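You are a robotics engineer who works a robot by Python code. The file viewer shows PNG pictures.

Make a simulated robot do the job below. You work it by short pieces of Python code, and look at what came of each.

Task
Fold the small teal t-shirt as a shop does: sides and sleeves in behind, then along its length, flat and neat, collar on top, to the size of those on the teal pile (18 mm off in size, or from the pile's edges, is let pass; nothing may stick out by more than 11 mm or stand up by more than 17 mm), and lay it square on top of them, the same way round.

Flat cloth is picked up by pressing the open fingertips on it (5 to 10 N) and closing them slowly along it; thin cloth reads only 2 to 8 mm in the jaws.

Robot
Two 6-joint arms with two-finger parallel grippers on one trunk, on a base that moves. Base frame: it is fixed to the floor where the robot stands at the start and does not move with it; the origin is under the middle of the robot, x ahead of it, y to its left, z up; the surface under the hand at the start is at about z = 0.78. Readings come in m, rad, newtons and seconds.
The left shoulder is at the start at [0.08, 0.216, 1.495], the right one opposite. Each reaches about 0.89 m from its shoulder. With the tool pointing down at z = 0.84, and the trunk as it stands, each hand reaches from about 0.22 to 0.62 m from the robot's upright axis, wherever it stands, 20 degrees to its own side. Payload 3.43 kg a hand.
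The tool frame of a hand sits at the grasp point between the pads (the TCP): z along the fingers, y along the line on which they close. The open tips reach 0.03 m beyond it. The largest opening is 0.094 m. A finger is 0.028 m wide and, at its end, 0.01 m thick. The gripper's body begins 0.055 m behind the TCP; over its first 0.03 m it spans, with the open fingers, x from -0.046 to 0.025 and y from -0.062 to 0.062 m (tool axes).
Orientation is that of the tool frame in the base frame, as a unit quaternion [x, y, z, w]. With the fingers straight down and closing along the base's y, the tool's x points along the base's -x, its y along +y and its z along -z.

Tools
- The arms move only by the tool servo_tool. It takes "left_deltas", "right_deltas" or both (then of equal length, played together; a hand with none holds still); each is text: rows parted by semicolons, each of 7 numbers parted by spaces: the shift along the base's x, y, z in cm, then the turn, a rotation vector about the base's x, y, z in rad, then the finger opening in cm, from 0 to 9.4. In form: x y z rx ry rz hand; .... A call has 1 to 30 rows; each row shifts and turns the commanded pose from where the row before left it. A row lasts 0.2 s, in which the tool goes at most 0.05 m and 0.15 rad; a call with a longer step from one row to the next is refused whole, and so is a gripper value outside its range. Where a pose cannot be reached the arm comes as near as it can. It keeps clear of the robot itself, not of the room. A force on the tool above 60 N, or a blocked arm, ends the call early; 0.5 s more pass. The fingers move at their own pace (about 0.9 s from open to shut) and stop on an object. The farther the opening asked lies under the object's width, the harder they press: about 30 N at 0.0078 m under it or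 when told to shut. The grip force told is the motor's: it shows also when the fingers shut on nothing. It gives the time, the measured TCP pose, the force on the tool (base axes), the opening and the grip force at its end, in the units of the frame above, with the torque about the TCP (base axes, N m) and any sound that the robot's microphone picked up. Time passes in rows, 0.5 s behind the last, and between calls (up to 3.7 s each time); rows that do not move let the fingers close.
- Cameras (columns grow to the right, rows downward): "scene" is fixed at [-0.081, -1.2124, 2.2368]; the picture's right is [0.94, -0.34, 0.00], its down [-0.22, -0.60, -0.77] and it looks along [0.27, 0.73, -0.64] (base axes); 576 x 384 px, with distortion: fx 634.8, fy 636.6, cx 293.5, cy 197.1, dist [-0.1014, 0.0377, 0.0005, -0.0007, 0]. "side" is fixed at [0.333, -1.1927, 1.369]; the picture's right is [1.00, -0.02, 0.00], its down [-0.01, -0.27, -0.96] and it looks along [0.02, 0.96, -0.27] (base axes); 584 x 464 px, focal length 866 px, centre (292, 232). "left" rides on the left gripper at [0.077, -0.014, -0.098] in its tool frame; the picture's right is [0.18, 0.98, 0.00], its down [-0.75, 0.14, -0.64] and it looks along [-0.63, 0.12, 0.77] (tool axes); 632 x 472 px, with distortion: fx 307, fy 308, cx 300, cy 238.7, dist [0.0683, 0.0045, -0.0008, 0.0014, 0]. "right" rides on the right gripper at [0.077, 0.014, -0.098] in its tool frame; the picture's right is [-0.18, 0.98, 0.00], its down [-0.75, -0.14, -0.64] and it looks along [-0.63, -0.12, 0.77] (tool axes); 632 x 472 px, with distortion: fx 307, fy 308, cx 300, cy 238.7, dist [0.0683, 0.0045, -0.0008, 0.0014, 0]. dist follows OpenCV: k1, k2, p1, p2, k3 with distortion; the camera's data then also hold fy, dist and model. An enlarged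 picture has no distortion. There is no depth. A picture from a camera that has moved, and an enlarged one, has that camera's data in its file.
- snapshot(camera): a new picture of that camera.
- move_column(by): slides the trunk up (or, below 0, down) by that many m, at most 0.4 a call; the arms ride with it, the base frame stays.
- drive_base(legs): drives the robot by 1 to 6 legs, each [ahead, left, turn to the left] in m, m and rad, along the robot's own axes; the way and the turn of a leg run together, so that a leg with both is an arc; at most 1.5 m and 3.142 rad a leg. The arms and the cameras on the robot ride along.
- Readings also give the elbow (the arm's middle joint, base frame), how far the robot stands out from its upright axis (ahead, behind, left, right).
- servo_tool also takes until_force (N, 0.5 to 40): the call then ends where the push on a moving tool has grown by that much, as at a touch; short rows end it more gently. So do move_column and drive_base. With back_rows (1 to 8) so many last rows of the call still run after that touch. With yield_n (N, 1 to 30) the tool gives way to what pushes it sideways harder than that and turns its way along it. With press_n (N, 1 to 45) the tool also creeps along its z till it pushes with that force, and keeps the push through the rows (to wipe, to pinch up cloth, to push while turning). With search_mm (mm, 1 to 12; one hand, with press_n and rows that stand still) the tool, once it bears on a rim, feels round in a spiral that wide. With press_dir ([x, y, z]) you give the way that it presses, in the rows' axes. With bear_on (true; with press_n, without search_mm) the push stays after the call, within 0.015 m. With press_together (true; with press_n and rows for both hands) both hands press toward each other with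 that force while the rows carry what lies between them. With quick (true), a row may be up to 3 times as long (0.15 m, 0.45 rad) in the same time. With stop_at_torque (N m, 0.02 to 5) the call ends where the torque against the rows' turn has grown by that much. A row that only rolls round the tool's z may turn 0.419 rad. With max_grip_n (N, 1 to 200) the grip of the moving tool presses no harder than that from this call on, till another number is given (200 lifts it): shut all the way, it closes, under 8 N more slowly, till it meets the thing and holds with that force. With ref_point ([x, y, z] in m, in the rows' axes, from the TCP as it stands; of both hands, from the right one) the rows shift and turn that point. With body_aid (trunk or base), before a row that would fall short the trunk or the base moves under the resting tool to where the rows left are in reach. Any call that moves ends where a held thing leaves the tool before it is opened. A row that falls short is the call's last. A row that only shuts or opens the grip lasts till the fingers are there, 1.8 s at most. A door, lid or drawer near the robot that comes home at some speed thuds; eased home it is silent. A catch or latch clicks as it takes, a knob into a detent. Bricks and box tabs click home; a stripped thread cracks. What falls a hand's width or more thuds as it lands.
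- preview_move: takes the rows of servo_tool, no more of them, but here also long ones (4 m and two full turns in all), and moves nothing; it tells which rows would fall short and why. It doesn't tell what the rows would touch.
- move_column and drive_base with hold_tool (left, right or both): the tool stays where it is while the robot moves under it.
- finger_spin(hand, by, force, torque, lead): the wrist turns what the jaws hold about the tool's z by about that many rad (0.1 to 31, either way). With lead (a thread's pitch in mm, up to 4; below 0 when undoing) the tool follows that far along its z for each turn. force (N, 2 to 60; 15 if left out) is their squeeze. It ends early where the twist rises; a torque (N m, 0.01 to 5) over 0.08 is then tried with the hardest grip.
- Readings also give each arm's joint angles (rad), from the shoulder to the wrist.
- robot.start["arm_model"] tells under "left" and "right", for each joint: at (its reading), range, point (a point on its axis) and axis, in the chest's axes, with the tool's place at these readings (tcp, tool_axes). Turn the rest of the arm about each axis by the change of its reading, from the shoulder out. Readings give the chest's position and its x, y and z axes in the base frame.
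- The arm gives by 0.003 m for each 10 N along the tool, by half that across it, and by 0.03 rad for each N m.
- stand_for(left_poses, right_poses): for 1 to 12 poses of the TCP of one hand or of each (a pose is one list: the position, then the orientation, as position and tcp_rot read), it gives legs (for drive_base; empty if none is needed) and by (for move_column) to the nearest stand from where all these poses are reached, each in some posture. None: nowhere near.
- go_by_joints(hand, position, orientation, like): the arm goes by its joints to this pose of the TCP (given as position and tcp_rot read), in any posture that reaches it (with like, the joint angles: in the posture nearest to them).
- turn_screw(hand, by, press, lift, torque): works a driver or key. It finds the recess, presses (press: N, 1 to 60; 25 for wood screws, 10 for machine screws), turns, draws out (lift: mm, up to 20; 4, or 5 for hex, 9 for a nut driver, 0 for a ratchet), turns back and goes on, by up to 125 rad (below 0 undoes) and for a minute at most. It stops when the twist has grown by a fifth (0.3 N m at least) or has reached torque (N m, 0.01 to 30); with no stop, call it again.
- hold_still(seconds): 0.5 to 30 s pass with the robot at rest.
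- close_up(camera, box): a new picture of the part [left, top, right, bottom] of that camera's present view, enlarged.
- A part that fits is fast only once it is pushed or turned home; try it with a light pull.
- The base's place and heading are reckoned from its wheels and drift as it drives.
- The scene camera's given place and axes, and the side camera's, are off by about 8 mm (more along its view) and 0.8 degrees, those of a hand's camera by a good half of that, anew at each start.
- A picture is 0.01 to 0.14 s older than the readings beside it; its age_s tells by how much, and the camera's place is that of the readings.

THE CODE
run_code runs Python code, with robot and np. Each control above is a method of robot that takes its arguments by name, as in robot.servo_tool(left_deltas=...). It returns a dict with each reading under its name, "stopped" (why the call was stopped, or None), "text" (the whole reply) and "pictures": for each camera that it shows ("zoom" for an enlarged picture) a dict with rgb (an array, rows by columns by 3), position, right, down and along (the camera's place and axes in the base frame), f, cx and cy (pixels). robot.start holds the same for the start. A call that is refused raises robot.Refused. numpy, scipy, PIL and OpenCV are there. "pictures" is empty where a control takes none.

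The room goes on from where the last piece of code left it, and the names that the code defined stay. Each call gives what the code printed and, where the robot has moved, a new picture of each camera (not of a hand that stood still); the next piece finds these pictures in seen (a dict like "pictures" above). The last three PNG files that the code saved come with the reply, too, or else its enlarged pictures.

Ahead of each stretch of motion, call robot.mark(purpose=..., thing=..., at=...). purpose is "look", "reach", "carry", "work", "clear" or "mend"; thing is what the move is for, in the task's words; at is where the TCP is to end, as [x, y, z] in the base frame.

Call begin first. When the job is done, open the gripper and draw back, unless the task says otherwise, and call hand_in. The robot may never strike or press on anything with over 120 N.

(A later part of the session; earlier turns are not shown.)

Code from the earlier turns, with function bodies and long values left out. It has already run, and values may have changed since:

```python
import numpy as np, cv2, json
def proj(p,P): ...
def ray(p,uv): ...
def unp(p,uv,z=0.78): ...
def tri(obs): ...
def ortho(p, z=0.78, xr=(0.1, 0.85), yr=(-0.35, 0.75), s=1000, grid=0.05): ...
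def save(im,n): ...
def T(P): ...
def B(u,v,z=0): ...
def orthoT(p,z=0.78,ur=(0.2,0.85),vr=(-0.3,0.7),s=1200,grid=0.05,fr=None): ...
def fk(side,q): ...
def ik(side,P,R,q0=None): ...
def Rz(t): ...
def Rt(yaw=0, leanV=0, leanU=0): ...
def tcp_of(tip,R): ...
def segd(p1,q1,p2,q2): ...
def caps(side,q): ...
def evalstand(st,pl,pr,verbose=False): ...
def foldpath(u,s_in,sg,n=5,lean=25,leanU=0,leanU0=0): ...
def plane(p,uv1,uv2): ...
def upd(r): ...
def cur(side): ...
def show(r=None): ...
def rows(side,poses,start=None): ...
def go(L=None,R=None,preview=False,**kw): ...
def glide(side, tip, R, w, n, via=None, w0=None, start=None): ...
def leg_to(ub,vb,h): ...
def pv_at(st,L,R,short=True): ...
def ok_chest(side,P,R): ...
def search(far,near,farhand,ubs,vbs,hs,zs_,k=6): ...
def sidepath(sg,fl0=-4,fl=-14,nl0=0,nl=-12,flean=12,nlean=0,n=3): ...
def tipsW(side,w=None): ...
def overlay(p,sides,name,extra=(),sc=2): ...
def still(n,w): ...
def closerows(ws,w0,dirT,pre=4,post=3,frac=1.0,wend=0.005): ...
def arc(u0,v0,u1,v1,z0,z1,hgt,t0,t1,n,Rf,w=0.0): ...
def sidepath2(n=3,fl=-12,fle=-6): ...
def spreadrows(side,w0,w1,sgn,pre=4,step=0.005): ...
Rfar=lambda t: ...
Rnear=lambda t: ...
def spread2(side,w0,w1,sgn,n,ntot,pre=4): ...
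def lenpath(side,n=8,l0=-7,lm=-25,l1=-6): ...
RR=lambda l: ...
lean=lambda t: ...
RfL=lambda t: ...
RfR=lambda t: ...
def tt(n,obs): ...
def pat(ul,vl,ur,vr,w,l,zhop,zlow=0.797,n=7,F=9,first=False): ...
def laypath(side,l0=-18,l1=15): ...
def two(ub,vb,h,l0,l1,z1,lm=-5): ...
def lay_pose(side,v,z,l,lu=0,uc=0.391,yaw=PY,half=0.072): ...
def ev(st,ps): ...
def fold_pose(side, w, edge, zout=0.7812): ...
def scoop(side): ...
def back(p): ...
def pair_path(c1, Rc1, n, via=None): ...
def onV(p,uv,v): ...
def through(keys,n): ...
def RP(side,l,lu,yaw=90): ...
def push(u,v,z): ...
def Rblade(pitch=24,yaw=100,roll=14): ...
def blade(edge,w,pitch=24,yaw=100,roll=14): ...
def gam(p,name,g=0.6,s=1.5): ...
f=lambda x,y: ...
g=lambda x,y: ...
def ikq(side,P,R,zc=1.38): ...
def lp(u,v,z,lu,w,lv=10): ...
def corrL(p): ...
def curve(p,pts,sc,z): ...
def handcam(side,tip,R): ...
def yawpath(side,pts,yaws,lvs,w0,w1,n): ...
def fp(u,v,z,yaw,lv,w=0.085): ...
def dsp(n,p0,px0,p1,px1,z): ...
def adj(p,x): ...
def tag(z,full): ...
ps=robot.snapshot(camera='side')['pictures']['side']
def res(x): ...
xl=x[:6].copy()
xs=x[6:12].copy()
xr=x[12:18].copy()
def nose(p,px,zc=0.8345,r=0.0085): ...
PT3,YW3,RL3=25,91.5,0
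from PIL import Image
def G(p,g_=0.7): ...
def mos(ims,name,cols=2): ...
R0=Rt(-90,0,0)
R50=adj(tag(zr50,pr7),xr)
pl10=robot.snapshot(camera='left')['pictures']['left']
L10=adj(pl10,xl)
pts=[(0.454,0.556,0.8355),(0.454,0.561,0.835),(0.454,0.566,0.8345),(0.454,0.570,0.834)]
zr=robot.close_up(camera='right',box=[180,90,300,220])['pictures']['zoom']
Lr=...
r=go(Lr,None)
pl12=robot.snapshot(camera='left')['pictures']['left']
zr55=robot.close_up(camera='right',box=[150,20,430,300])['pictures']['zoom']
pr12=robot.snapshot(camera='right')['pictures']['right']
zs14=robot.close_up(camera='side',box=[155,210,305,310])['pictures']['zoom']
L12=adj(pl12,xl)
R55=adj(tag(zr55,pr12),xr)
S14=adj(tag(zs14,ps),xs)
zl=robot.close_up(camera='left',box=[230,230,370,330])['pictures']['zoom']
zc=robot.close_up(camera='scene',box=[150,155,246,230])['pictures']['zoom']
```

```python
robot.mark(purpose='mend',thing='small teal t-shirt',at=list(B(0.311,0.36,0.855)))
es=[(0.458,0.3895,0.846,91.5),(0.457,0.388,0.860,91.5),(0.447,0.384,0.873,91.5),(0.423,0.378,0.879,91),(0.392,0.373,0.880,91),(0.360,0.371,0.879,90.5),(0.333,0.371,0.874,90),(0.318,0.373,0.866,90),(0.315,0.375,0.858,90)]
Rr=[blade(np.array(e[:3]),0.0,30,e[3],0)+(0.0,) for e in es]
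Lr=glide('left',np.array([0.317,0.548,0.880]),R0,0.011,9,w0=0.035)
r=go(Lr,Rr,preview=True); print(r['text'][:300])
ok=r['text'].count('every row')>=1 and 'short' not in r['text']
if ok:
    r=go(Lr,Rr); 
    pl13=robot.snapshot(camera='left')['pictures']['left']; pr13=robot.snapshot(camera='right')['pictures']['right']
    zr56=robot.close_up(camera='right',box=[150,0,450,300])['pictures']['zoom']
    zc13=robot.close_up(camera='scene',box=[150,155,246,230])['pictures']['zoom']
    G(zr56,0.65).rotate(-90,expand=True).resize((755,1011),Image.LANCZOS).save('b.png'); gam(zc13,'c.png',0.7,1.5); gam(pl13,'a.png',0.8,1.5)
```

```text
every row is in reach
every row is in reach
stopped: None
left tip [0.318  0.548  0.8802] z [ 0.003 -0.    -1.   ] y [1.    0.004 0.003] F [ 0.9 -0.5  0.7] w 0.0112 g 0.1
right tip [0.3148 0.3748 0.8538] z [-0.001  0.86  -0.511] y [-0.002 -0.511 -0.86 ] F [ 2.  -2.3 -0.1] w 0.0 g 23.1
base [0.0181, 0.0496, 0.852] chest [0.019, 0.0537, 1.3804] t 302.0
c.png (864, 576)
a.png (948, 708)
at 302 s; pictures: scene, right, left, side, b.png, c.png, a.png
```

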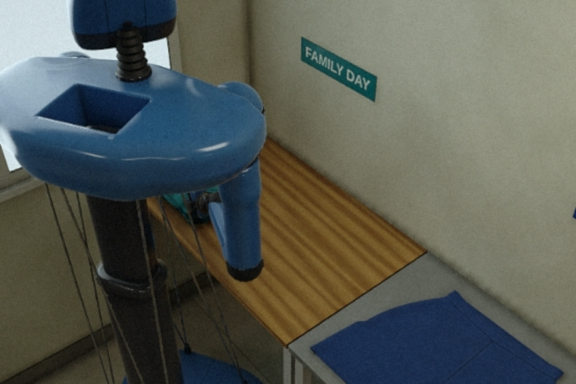

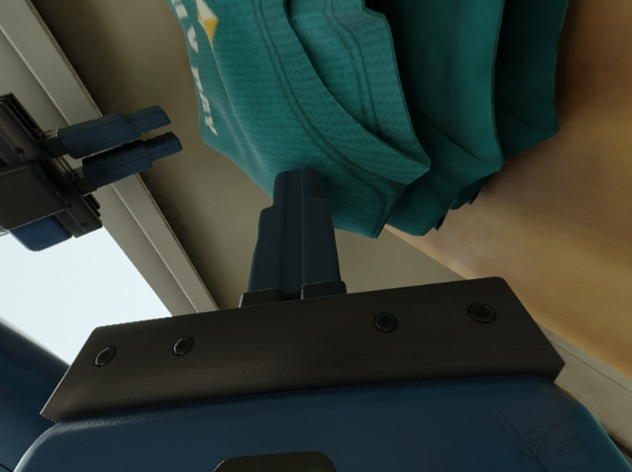

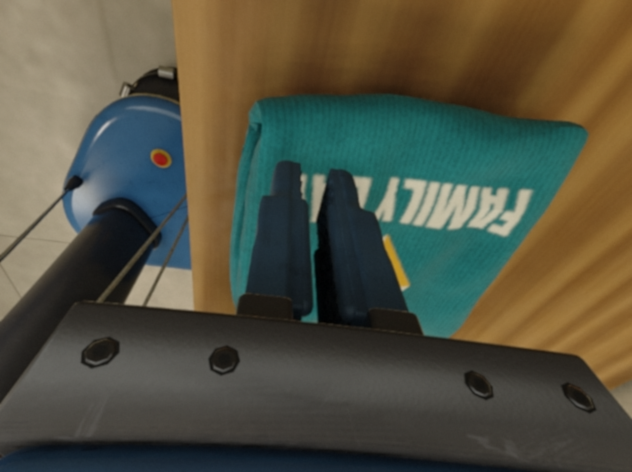

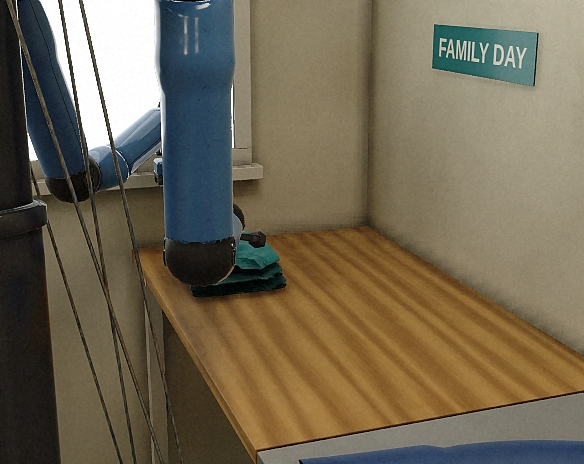

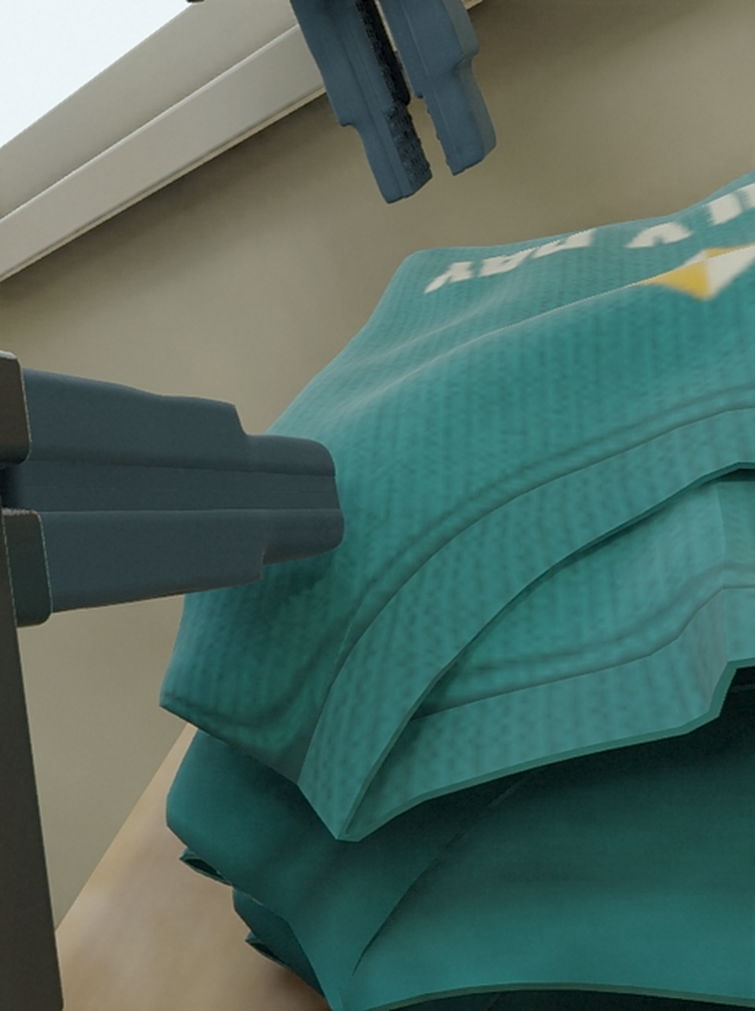

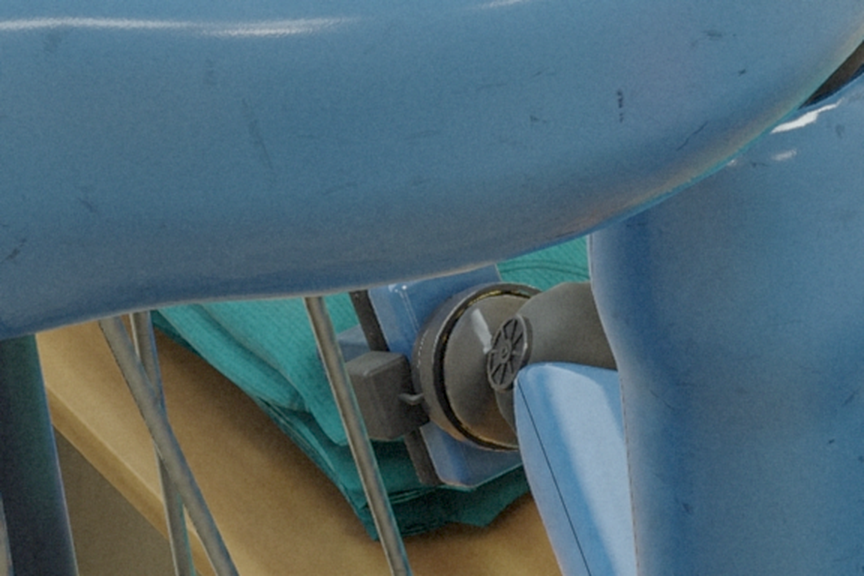

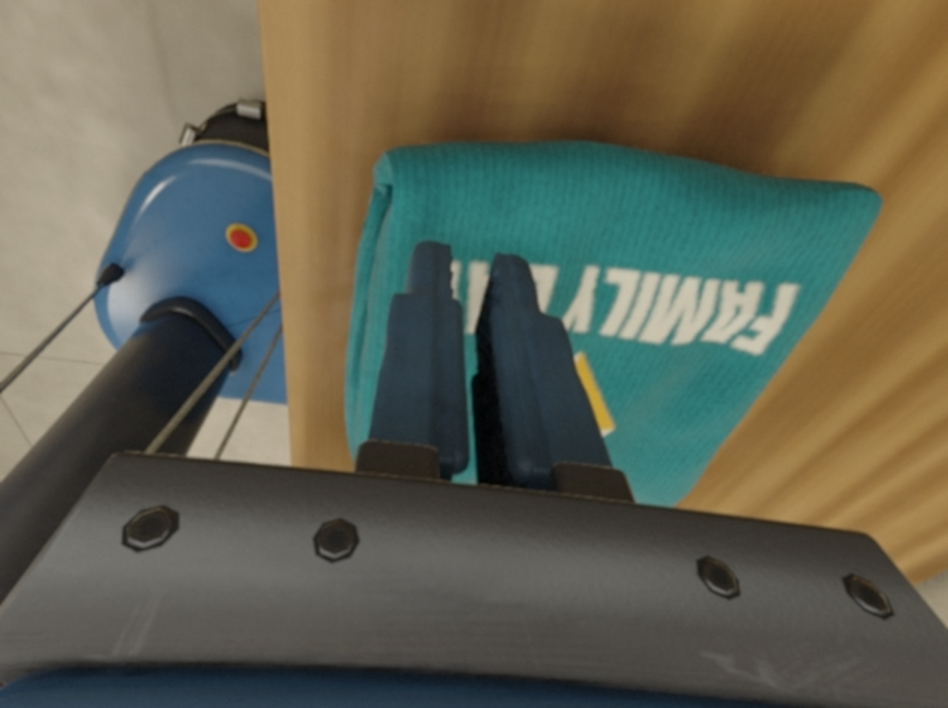

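```python
es=[(0.3148,0.375,0.849),(0.3145,0.3765,0.8465),(0.3135,0.380,0.8455),(0.3125,0.384,0.845),(0.3115,0.387,0.8445)]
Rr=[blade(np.array(e),0.0,30,90,0)+(0.0,) for e in es]
r=go(None,Rr)
zr57=robot.close_up(camera='right',box=[150,0,450,300])['pictures']['zoom']; pr14=robot.snapshot(camera='right')['pictures']['right']
G(zr57,0.65).rotate(-90,expand=True).resize((755,1011),Image.LANCZOS).save('b.png')
pl14=robot.snapshot(camera='left')['pictures']['left']; gam(pl14,'a.png',0.8,1.5)
R56=adj(tag(zr56,pr13),xr); R57=adj(tag(zr57,pr14),xr)
def rz(x,y,W=755,H=1011): # rotated picture -> zoom pixels
    return (y*632/H, 471-x*472/W)
print('before: near tip',np.round(T(unp(R56,rz(345,838),0.829)),4),'shoulder',np.round(T(unp(R56,rz(162,705),0.832)),4),'pile tip',np.round(T(unp(R56,rz(340,1008),0.8125)),4))
```

```text
stopped: None
left tip [0.3181 0.5482 0.8799] z [ 0.003 -0.    -1.   ] y [1.    0.004 0.003] F [ 0.8 -0.3  0.8] w 0.0112 g 0.0
right tip [0.311  0.3869 0.8444] z [ 0.     0.869 -0.495] y [ 0.001 -0.495 -0.869] F [ 2.2 -4.7  0.9] w 0.0 g 23.7
base [0.0181, 0.0496, 0.852] chest [0.019, 0.0536, 1.3804] t 303.5
a.png (948, 708)
before: near tip [0.3374 0.3216 0.829 ] shoulder [0.2903 0.3473 0.832 ] pile tip [0.3341 0.308  0.8125]
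at 304 s; pictures: scene, right, side, b.png, a.png
```

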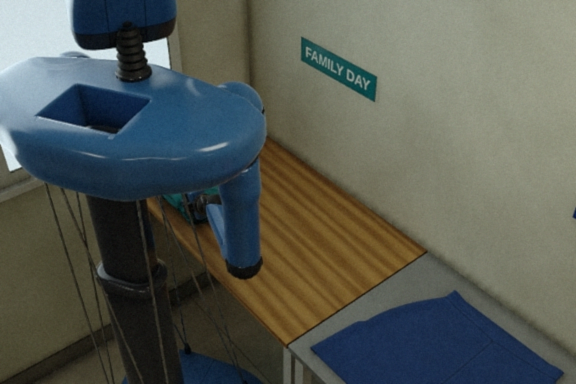

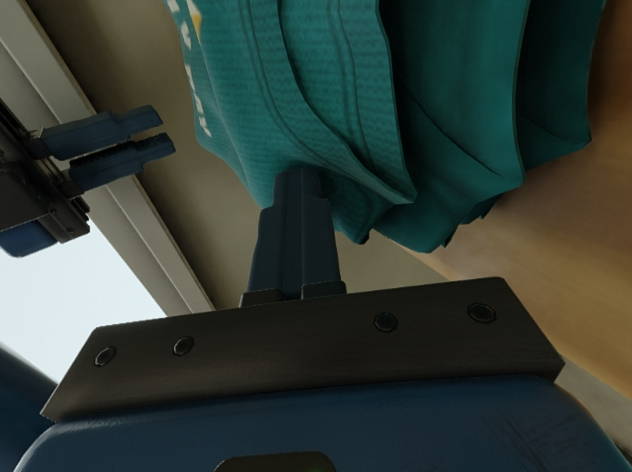

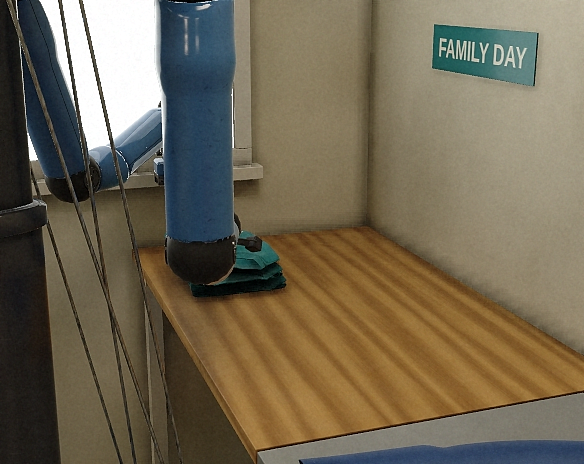

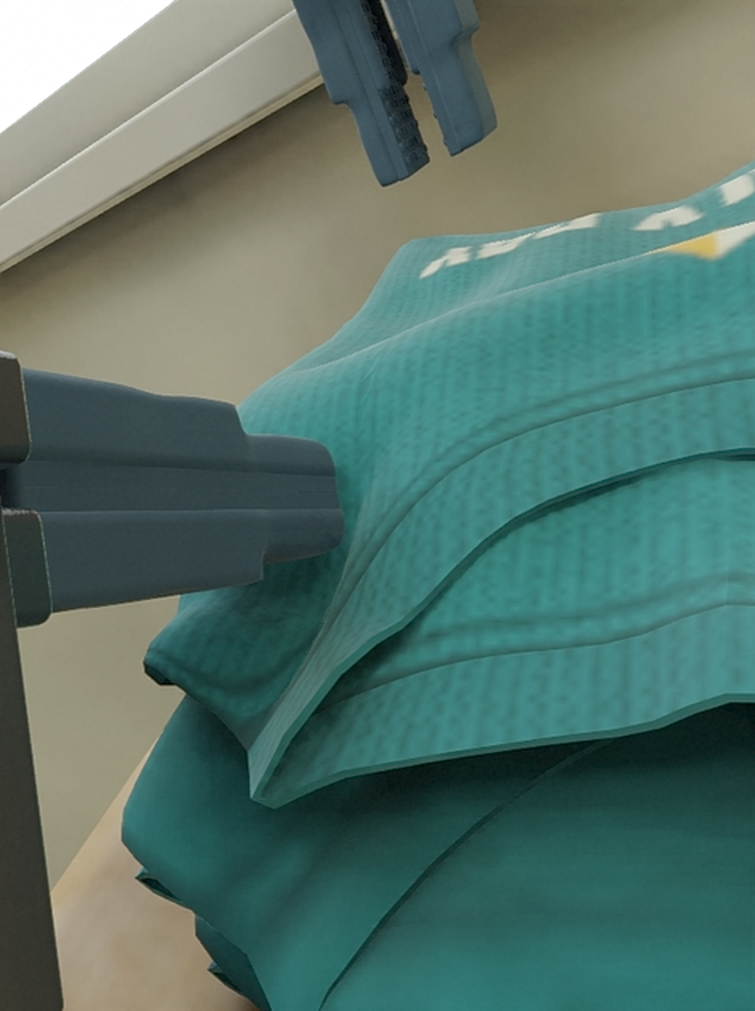

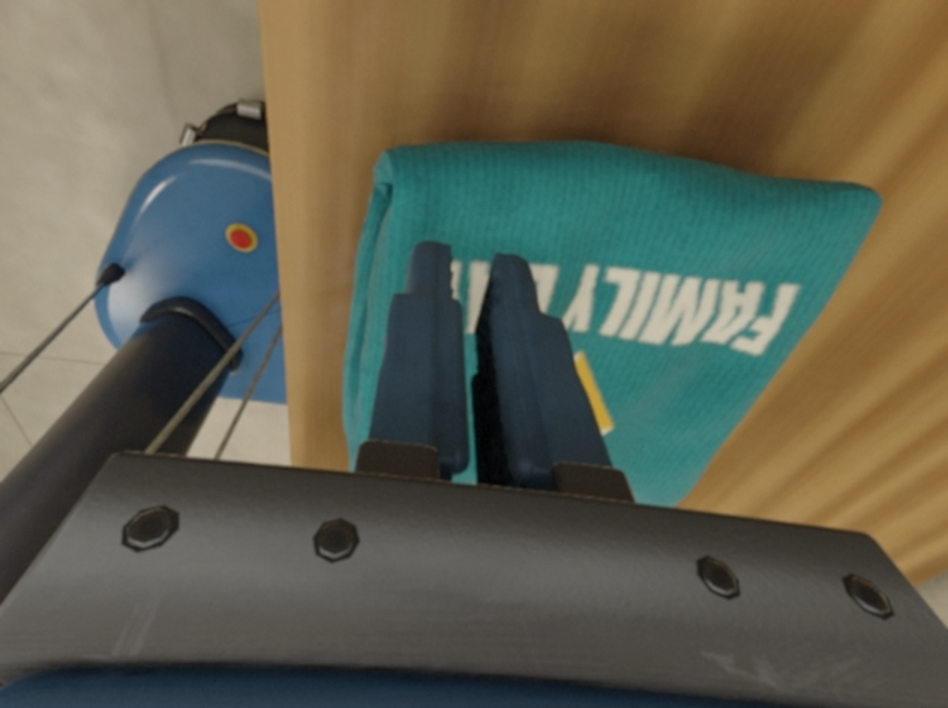

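```python
for z in (0.827,0.830,0.834): print(z,'near tip',np.round(T(unp(R57,rz(268,807),z)),4),'shoulder',np.round(T(unp(R57,rz(146,660),z+0.003)),4))
r=robot.servo_tool(right_deltas='0 0 -0.2 0 0 0 0; 0 0 0 0 0 0 0; 0 0 0 0 0 0 0',press_n=8,press_dir=[0,0,-1],bear_on=True); upd(r); show(r)
robot.mark(purpose='mend',thing='small teal t-shirt',at=list(B(0.310,0.570,0.864)))
pts=[(0.3175,0.541,0.871),(0.317,0.536,0.861),(0.316,0.537,0.854),(0.315,0.541,0.848),(0.314,0.546,0.843),(0.313,0.551,0.839),(0.312,0.556,0.8365),(0.311,0.561,0.835),(0.3105,0.566,0.8345),(0.310,0.570,0.834)]
Lr=[(tcp_of(np.array(p),R0),R0,0.0112) for p in pts]
r=go(Lr,None)
pl15=robot.snapshot(camera='left')['pictures']['left']; gam(pl15,'a.png',0.7,1.5)
zr58=robot.close_up(camera='right',box=[150,0,450,300])['pictures']['zoom']; pr15=robot.snapshot(camera='right')['pictures']['right']
G(zr58,0.65).rotate(-90,expand=True).resize((755,1011),Image.LANCZOS).save('b.png')
```

```text
0.827 near tip [0.3264 0.331  0.827 ] shoulder [0.2842 0.3637 0.83  ]
0.83 near tip [0.3291 0.3282 0.83  ] shoulder [0.2889 0.3594 0.833 ]
0.834 near tip [0.3327 0.3245 0.834 ] shoulder [0.2951 0.3537 0.837 ]
stopped: None
left tip [0.3179 0.548  0.8801] z [ 0.003 -0.    -1.   ] y [1.    0.004 0.003] F [ 0.7 -0.2  0.9] w 0.0112 g 0.0
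right tip [0.3112 0.3873 0.8383] z [ 0.     0.87  -0.492] y [ 0.001 -0.492 -0.87 ] F [ 1.2 -1.5  4.1] w 0.0 g 23.6
base [0.0181, 0.0496, 0.852] chest [0.0188, 0.0533, 1.3805] t 304.4
stopped: None
left tip [0.3095 0.5698 0.8343] z [ 0.004 -0.002 -1.   ] y [1.    0.002 0.004] F [0.4 0.2 0.7] w 0.0112 g 0.0
right tip [0.3111 0.3878 0.8376] z [ 0.001  0.873 -0.487] y [ 0.002 -0.487 -0.873] F [ 1.  -2.3  8.2] w 0.0 g 23.3
base [0.0181, 0.0496, 0.852] chest [0.0186, 0.0528, 1.3804] t 306.8
a.png (948, 708)
at 307 s; pictures: scene, right, left, side, a.png, b.png
```

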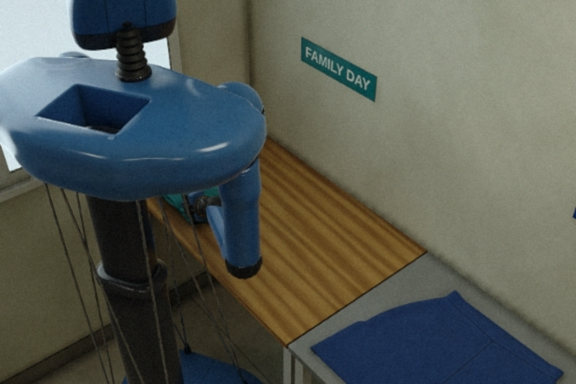

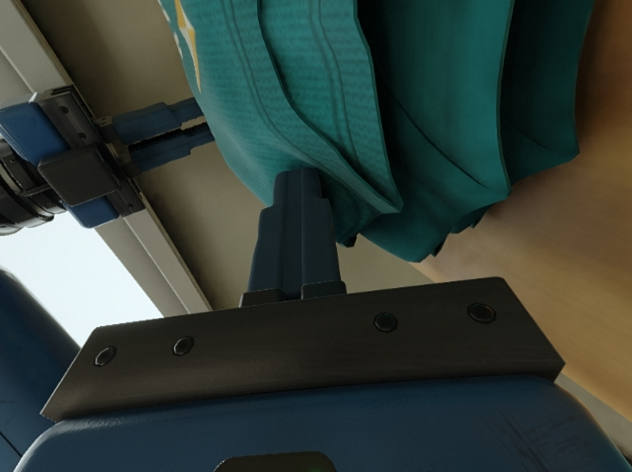

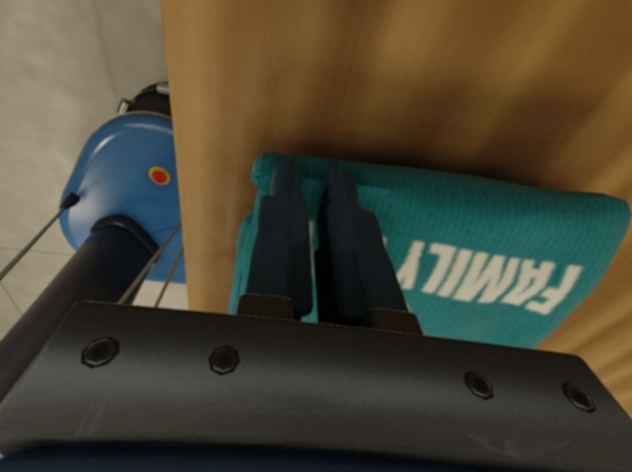

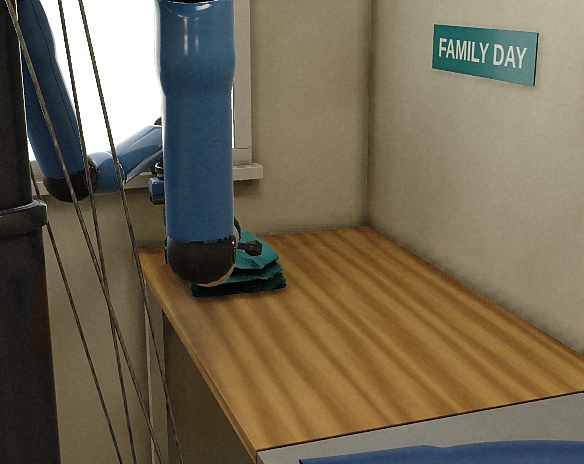

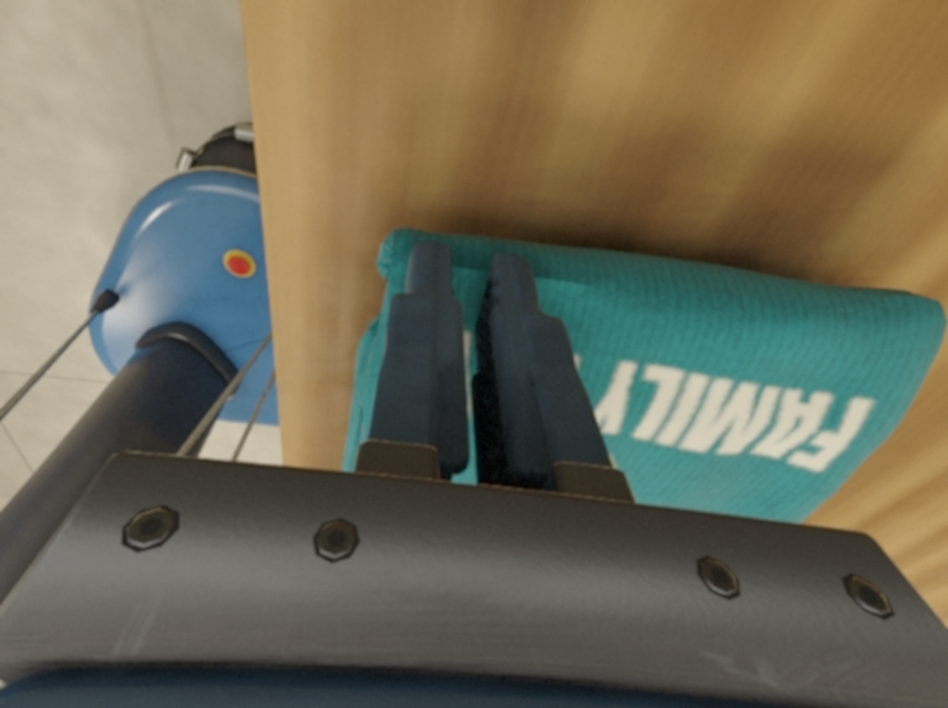

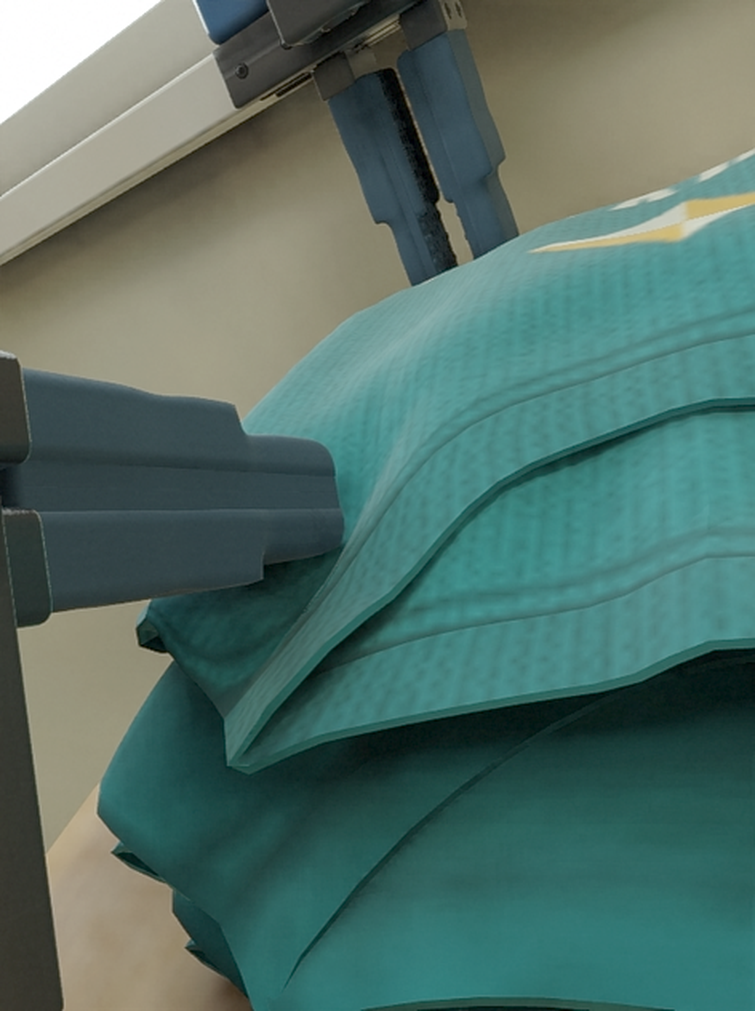

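```python
robot.mark(purpose='mend',thing='small teal t-shirt',at=list(B(0.385,0.525,0.935)))
Lr=[(tcp_of(np.array(p),R0),R0,w) for p,w in [((0.3095,0.570,0.842),0.0112),((0.3095,0.570,0.857),0.0112),((0.313,0.567,0.876),0.02),((0.326,0.560,0.892),0.032),((0.345,0.549,0.902),0.046),((0.365,0.537,0.905),0.06),((0.379,0.529,0.905),0.072),((0.384,0.526,0.905),0.08),((0.385,0.525,0.905),0.085),((0.385,0.525,0.905),0.085)]]
e0=T(np.zeros(3))  # dummy
es=[(0.3111,0.3878,0.8376,30,90,0),(0.3111,0.3878,0.8376,30,90,0),(0.3111,0.3878,0.850,30,90,0),(0.312,0.385,0.866,30,90,0),(0.318,0.372,0.878,29.5,90,0.002),(0.331,0.348,0.882,28.5,90.3,0.01),(0.348,0.320,0.879,27.5,90.7,0.02),(0.365,0.299,0.869,26.3,91.1,0.028),(0.378,0.290,0.856,25.4,91.4,0.034),(0.383,0.288,0.846,25,91.5,0.036)]
Rr=[blade(np.array(e[:3]),e[5],e[3],e[4],0)+(e[5],) for e in es]
r=go(Lr,Rr,preview=True); print(r['text'][:300])
ok=r['text'].count('every row')>=1 and 'short' not in r['text']
if ok:
    r=go(Lr,Rr); 
    pl16=robot.snapshot(camera='left')['pictures']['left']; pr16=robot.snapshot(camera='right')['pictures']['right']
    zr59=robot.close_up(camera='right',box=[150,0,450,300])['pictures']['zoom']
    zc14=robot.close_up(camera='scene',box=[150,155,246,230])['pictures']['zoom']
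    gam(zr59,'b.png',0.65,1.5); gam(zc14,'c.png',0.7,1.5); gam(pl16,'a.png',0.8,1.5)
```

```text
every row is in reach
every row is in reach
stopped: None
left tip [0.385  0.5249 0.9052] z [-0.011  0.002 -1.   ] y [ 1.    -0.004 -0.011] F [ 1.5 -0.1  1.4] w 0.0848 g 0.1
right tip [0.3828 0.2945 0.859 ] z [-0.023  0.899 -0.438] y [ 0.009 -0.438 -0.899] F [ 1.2 -2.8 -0.8] w 0.0368 g 0.1
base [0.0181, 0.0496, 0.852] chest [0.019, 0.0536, 1.3804] t 310.0
b.png (948, 708)
c.png (864, 576)
a.png (948, 708)
at 310 s; pictures: scene, right, left, side, b.png, c.png, a.png
```

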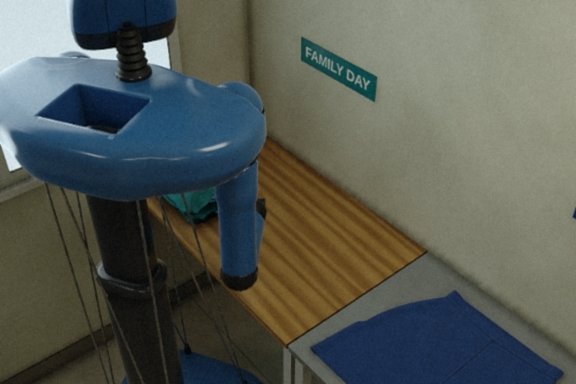

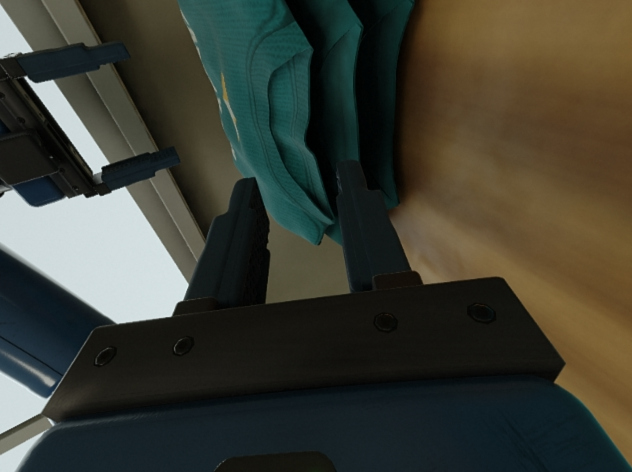

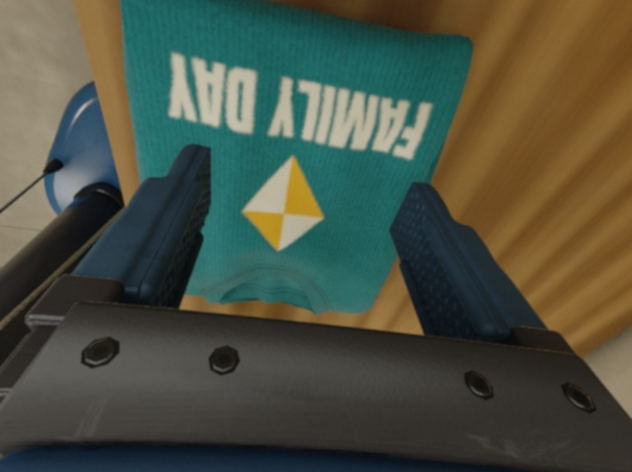

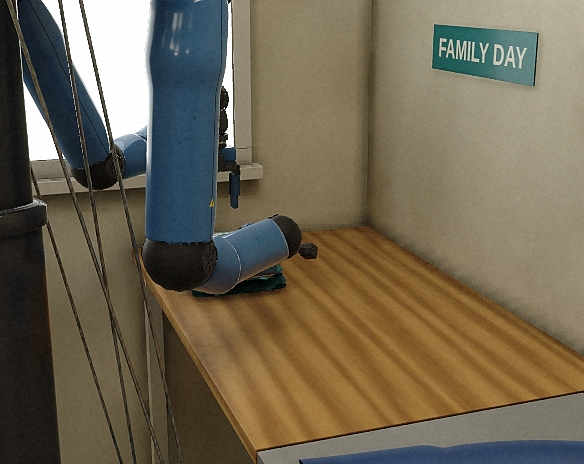

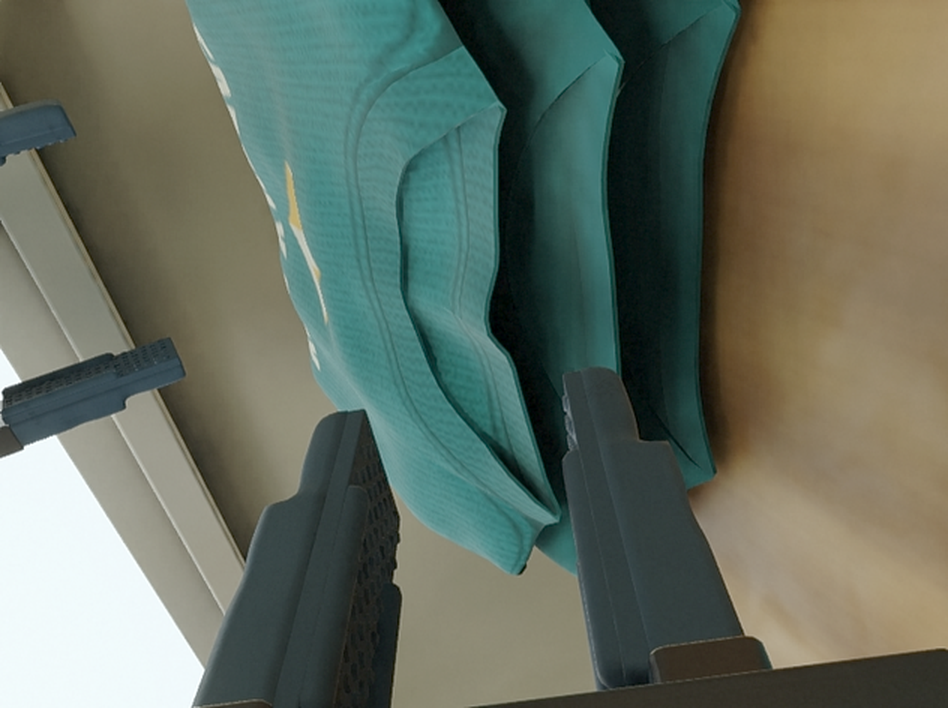

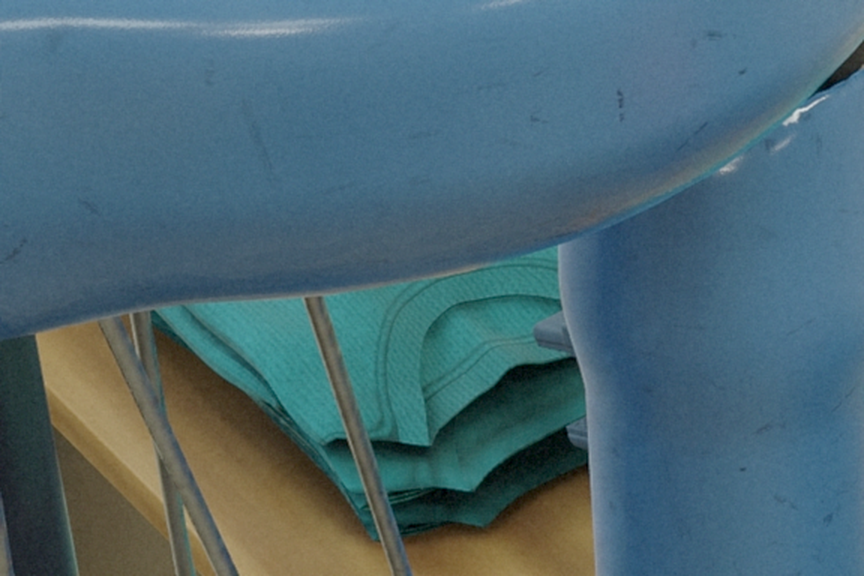

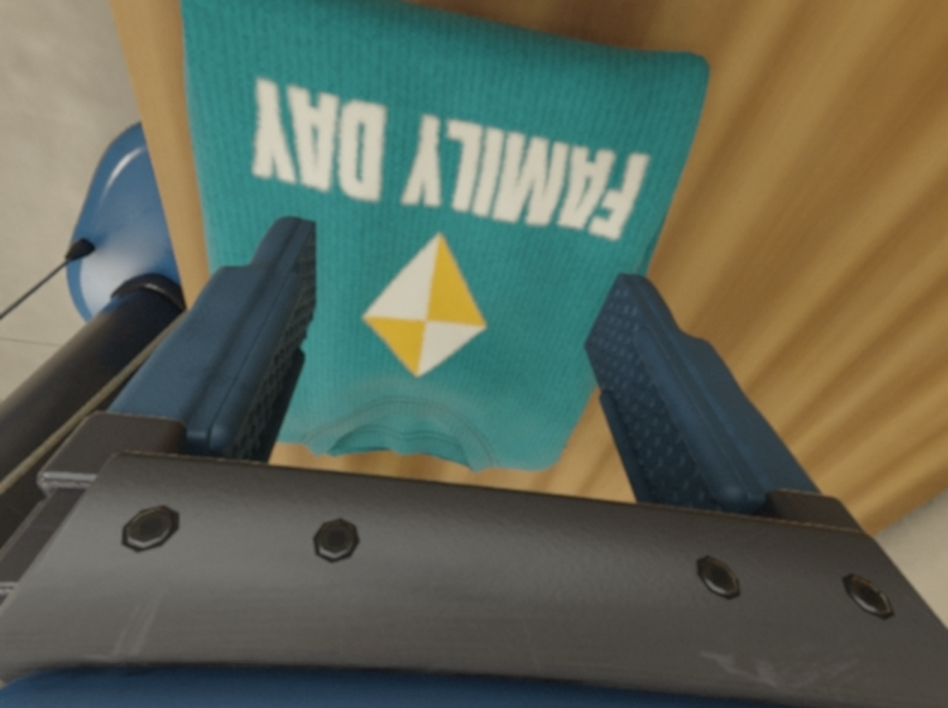

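```python
L16=adj(pl16,xl); R59=adj(tag(zr59,pr16),xr); L15=adj(pl15,xl)
tt('far tip',[(L16,f(476,472)),(R59,f(504,106))])
tt('near tip',[(L16,f(323,454)),(R59,f(558,520))])
tt('dia right',[(L16,f(487,326)),(R59,f(287,160))])
tt('dia left',[(L16,f(363,318)),(R59,f(326,325))])
tt('dia top',[(L16,f(417,377)),(R59,f(298,232))])
tt('pile far tip',[(R59,f(621,57)),(R50,f(724,347))])
tt('low pile near tip',[(R59,f(716,474)),(R50,f(780,620))])
for n,uv in [('nose',(330,2)),('nose',(450,15)),('nose',(600,47)),('far corner',(700,55)),('near edge',(183,5)),('near edge',(190,130)),('near edge',(208,250)),('far edge',(708,80)),('far edge',(680,180)),('far edge',(648,275)),('far edge',(590,400)),('far sh',(548,470))]:
    print(n,[np.round(T(unp(L16,f(*uv),z)),4)[:2].tolist() for z in (0.83,0.84)])
for n,uv in [('near corner',(400,229)),('near corner side',(378,262)),('near edge',(360,345)),('near edge',(345,460)),('nose',(600,250)),('nose',(800,278))]:
    print('L15',n,[np.round(T(unp(L15,f(*uv),z)),4)[:2].tolist() for z in (0.825,0.835)])
```

```text
far tip [0.4349 0.331  0.8257] [0.0008 0.0008]
near tip [0.3271 0.3299 0.826 ] [0.0024 0.0024]
dia right [0.4107 0.4692 0.8443] [0.0003 0.0003]
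dia left [0.3516 0.4669 0.8497] [0.0006 0.0006]
dia top [0.3874 0.4418 0.8545] [0.0064 0.0064]
pile far tip [0.44   0.3107 0.8104] [0. 0.]
low pile near tip [0.3391 0.3033 0.7914] [0.0003 0.0003]
nose [[0.3336, 0.577], [0.3355, 0.578]]
nose [[0.373, 0.581], [0.3729, 0.5818]]
nose [[0.4257, 0.5811], [0.4229, 0.5818]]
far corner [[0.4605, 0.5839], [0.4559, 0.5845]]
near edge [[0.2866, 0.5666], [0.2909, 0.568]]
near edge [[0.2809, 0.5285], [0.2855, 0.5319]]
near edge [[0.2789, 0.4778], [0.2836, 0.4838]]
far edge [[0.4672, 0.5776], [0.4623, 0.5785]]
far edge [[0.4752, 0.5443], [0.4699, 0.5469]]
far edge [[0.4824, 0.5013], [0.4768, 0.5061]]
far edge [[0.4862, 0.4174], [0.4804, 0.4264]]
far sh [[0.4824, 0.3482], [0.4767, 0.3608]]
L15 near corner [[0.2911, 0.5798], [0.2914, 0.5845]]
L15 near corner side [[0.2856, 0.5679], [0.2862, 0.5735]]
L15 near edge [[0.2818, 0.5338], [0.2828, 0.542]]
L15 near edge [[0.279, 0.4667], [0.2802, 0.4801]]
L15 nose [[0.3522, 0.5836], [0.3477, 0.588]]
L15 nose [[0.4166, 0.5842], [0.4072, 0.5886]]
at 310 s; pictures: none, as the robot has not moved
```

```python
robot.mark(purpose='mend',thing='small teal t-shirt',at=list(B(0.382,0.418,0.862)))
pts=[(0.385,0.519,0.904),(0.384,0.499,0.901),(0.3835,0.470,0.894),(0.383,0.441,0.883),(0.382,0.423,0.869),(0.382,0.418,0.855),(0.382,0.418,0.845),(0.382,0.418,0.839)]
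Lr=[(tcp_of(np.array(p),R0),R0,0.0848) for p in pts]
es=[(0.383,0.288,0.838),(0.383,0.289,0.829),(0.383,0.291,0.821),(0.383,0.295,0.816),(0.383,0.300,0.8145),(0.383,0.304,0.8145),(0.383,0.3065,0.8145),(0.383,0.3075,0.8145)]
Rr=[blade(np.array(e),0.0368,PT3,YW3,RL3)+(0.0368,) for e in es]
r=go(Lr,Rr,preview=True); print(r['text'][:100])
if 'short' not in r['text']:
    r=go(Lr,Rr)
    r=robot.servo_tool(left_deltas='; '.join(['0 0 -0.1 0 0 0 8.48']+['0 0 0 0 0 0 8.48']*4),press_n=11,press_dir=[0,0,-1]); upd(r); show(r)
    print([l for l in r['text'].split('\n') if 'orque' in l][:2])
    pl17=robot.snapshot(camera='left')['pictures']['left']; pr17=robot.snapshot(camera='right')['pictures']['right']
    zr60=robot.close_up(camera='right',box=[130,0,420,290])['pictures']['zoom']
    G(zr60,0.65).rotate(-90,expand=True).resize((755,1011),Image.LANCZOS).save('b.png'); gam(pl17,'a.png',0.8,1.5)
```

```text
every row is in reach
every row is in reach
stopped: None
left tip [0.3823 0.4177 0.8396] z [ 0.01 -0.   -1.  ] y [1.    0.006 0.01 ] F [-1.4 -0.6  0.5] w 0.0848 g 0.0
right tip [0.3823 0.3147 0.8306] z [-0.024  0.907 -0.42 ] y [ 0.008 -0.42  -0.907] F [ 3.1 -5.2  0.5] w 0.0372 g 0.6
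base [0.0181, 0.0496, 0.852] chest [0.0191, 0.0533, 1.3804] t 312.1
stopped: None
left tip [0.3819 0.4195 0.8318] z [ 0.005  0.006 -1.   ] y [1.    0.004 0.005] F [-1.6  4.9  9.4] w 0.0848 g 0.4
right tip [0.3824 0.3148 0.8304] z [-0.024  0.907 -0.42 ] y [ 0.008 -0.42  -0.907] F [ 3.1 -5.9 -0.2] w 0.0372 g 1.1
base [0.018, 0.0497, 0.853] chest [0.0184, 0.0532, 1.3805] t 313.5
['left_wrist_torque: [-0.1, 0.05, -0.04]', 'right_wrist_torque: [0.17, 0.05, 0.36]']
a.png (948, 708)
at 314 s; pictures: scene, right, left, side, b.png, a.png
```

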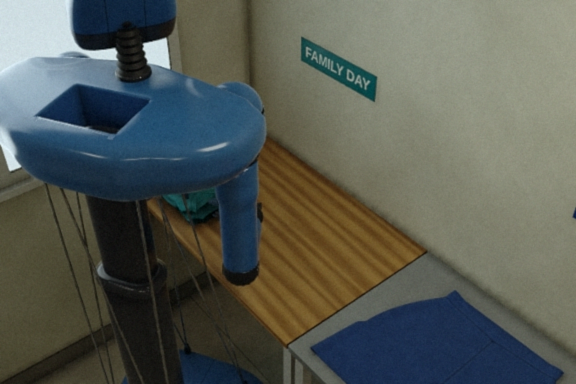

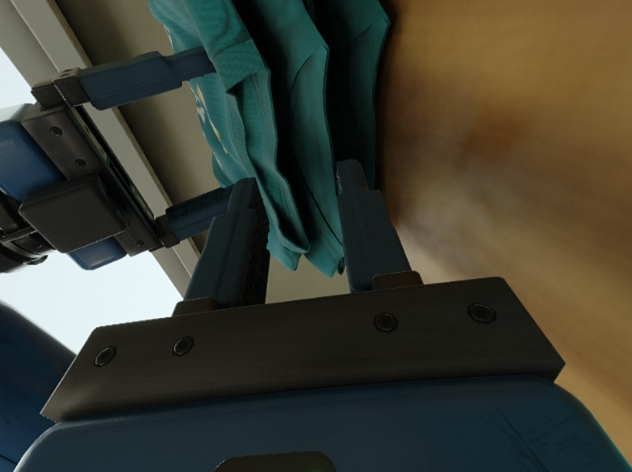

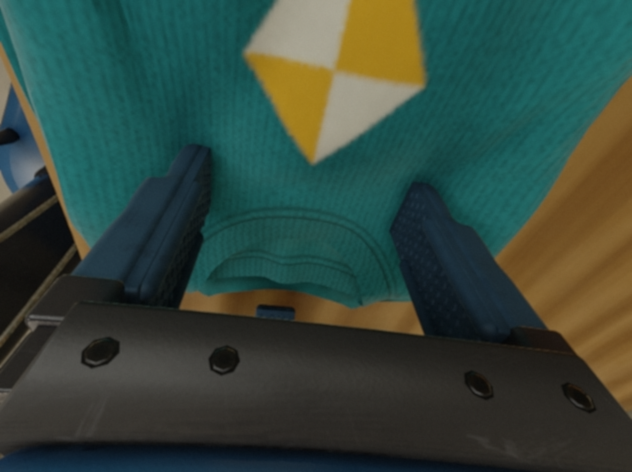

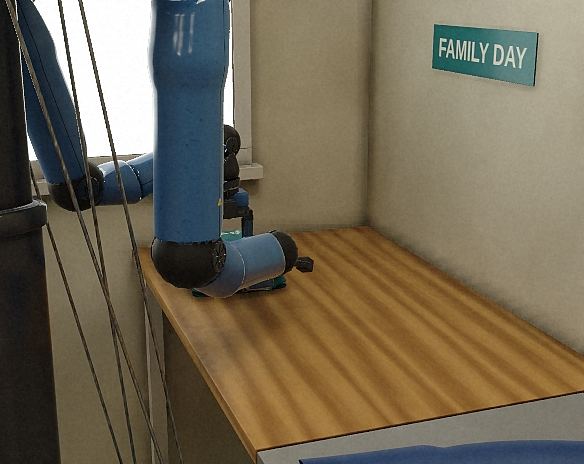

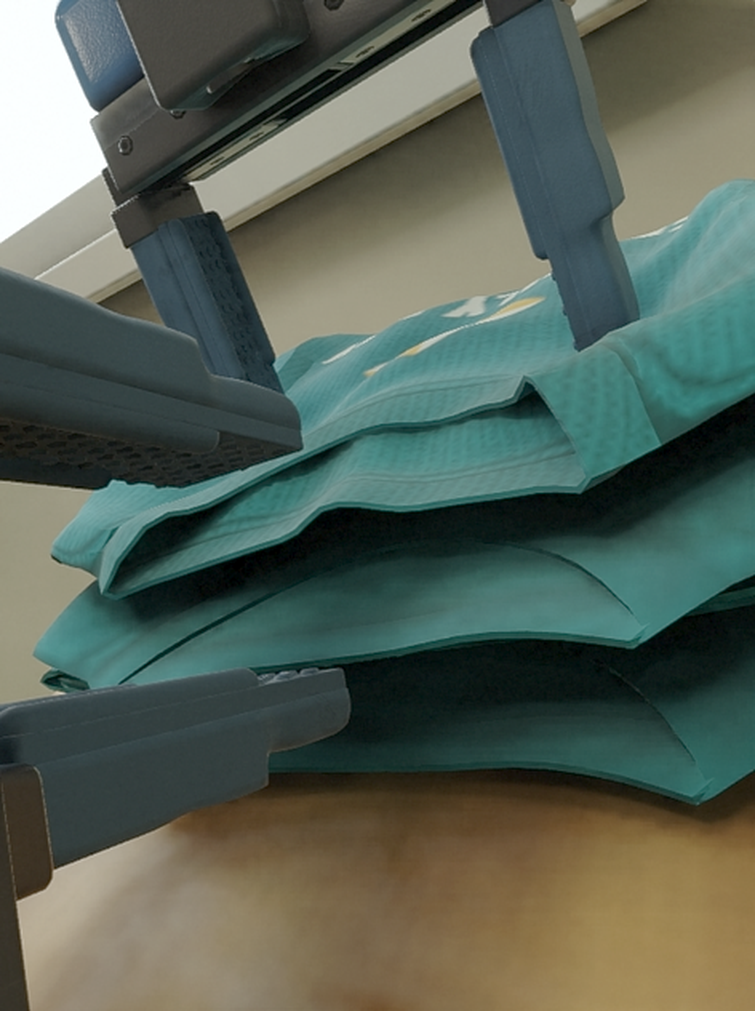

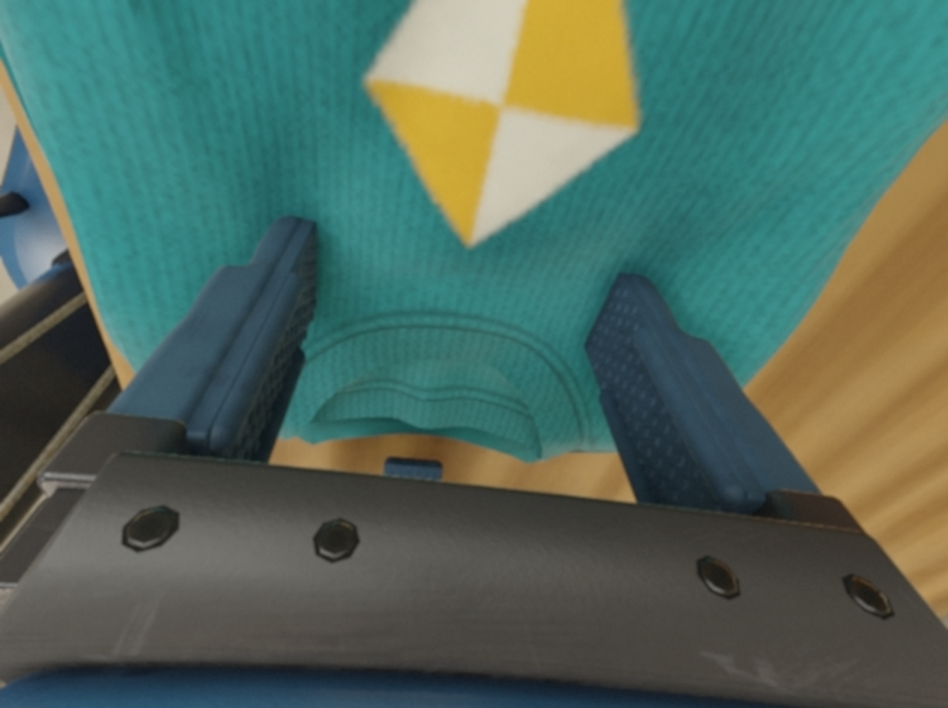

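```python
robot.mark(purpose='mend',thing='small teal t-shirt',at=list(B(0.384,0.396,0.862)))
def rowT(du,dv,dz,w):
    d=(np.array(B(du,dv,dz))-np.array(B(0,0,0)))*100
    return '%.3f %.3f %.3f 0 0 0 %.2f'%(d[0],d[1],d[2],w*100)
rows=[rowT(0.0002,-0.002,0,0.0848)]+[rowT(0.0003,-0.0034,0,0.0848)]*3
r=robot.servo_tool(left_deltas='; '.join(rows),press_n=11,press_dir=[0,0,-1]); upd(r); show(r)
pl18=robot.snapshot(camera='left')['pictures']['left']; pr18=robot.snapshot(camera='right')['pictures']['right']
zr61=robot.close_up(camera='right',box=[130,0,420,290])['pictures']['zoom']
zc15=robot.close_up(camera='scene',box=[150,155,246,230])['pictures']['zoom']
G(zr61,0.65).rotate(-90,expand=True).resize((755,1011),Image.LANCZOS).save('b.png'); gam(pl18,'a.png',0.8,1.5); gam(zc15,'c.png',0.7,1.5)
```

```text
stopped: None
left tip [0.3834 0.4081 0.8306] z [ 0.006  0.009 -1.   ] y [1.    0.006 0.006] F [0.  4.4 8.9] w 0.0848 g 0.0
right tip [0.3824 0.3148 0.8305] z [-0.024  0.907 -0.42 ] y [ 0.008 -0.42  -0.907] F [ 3.2 -5.6 -0.4] w 0.0372 g 0.2
base [0.0181, 0.0496, 0.852] chest [0.0184, 0.0532, 1.3804] t 315.1
a.png (948, 708)
c.png (864, 576)
at 315 s; pictures: scene, left, side, b.png, a.png, c.png
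```

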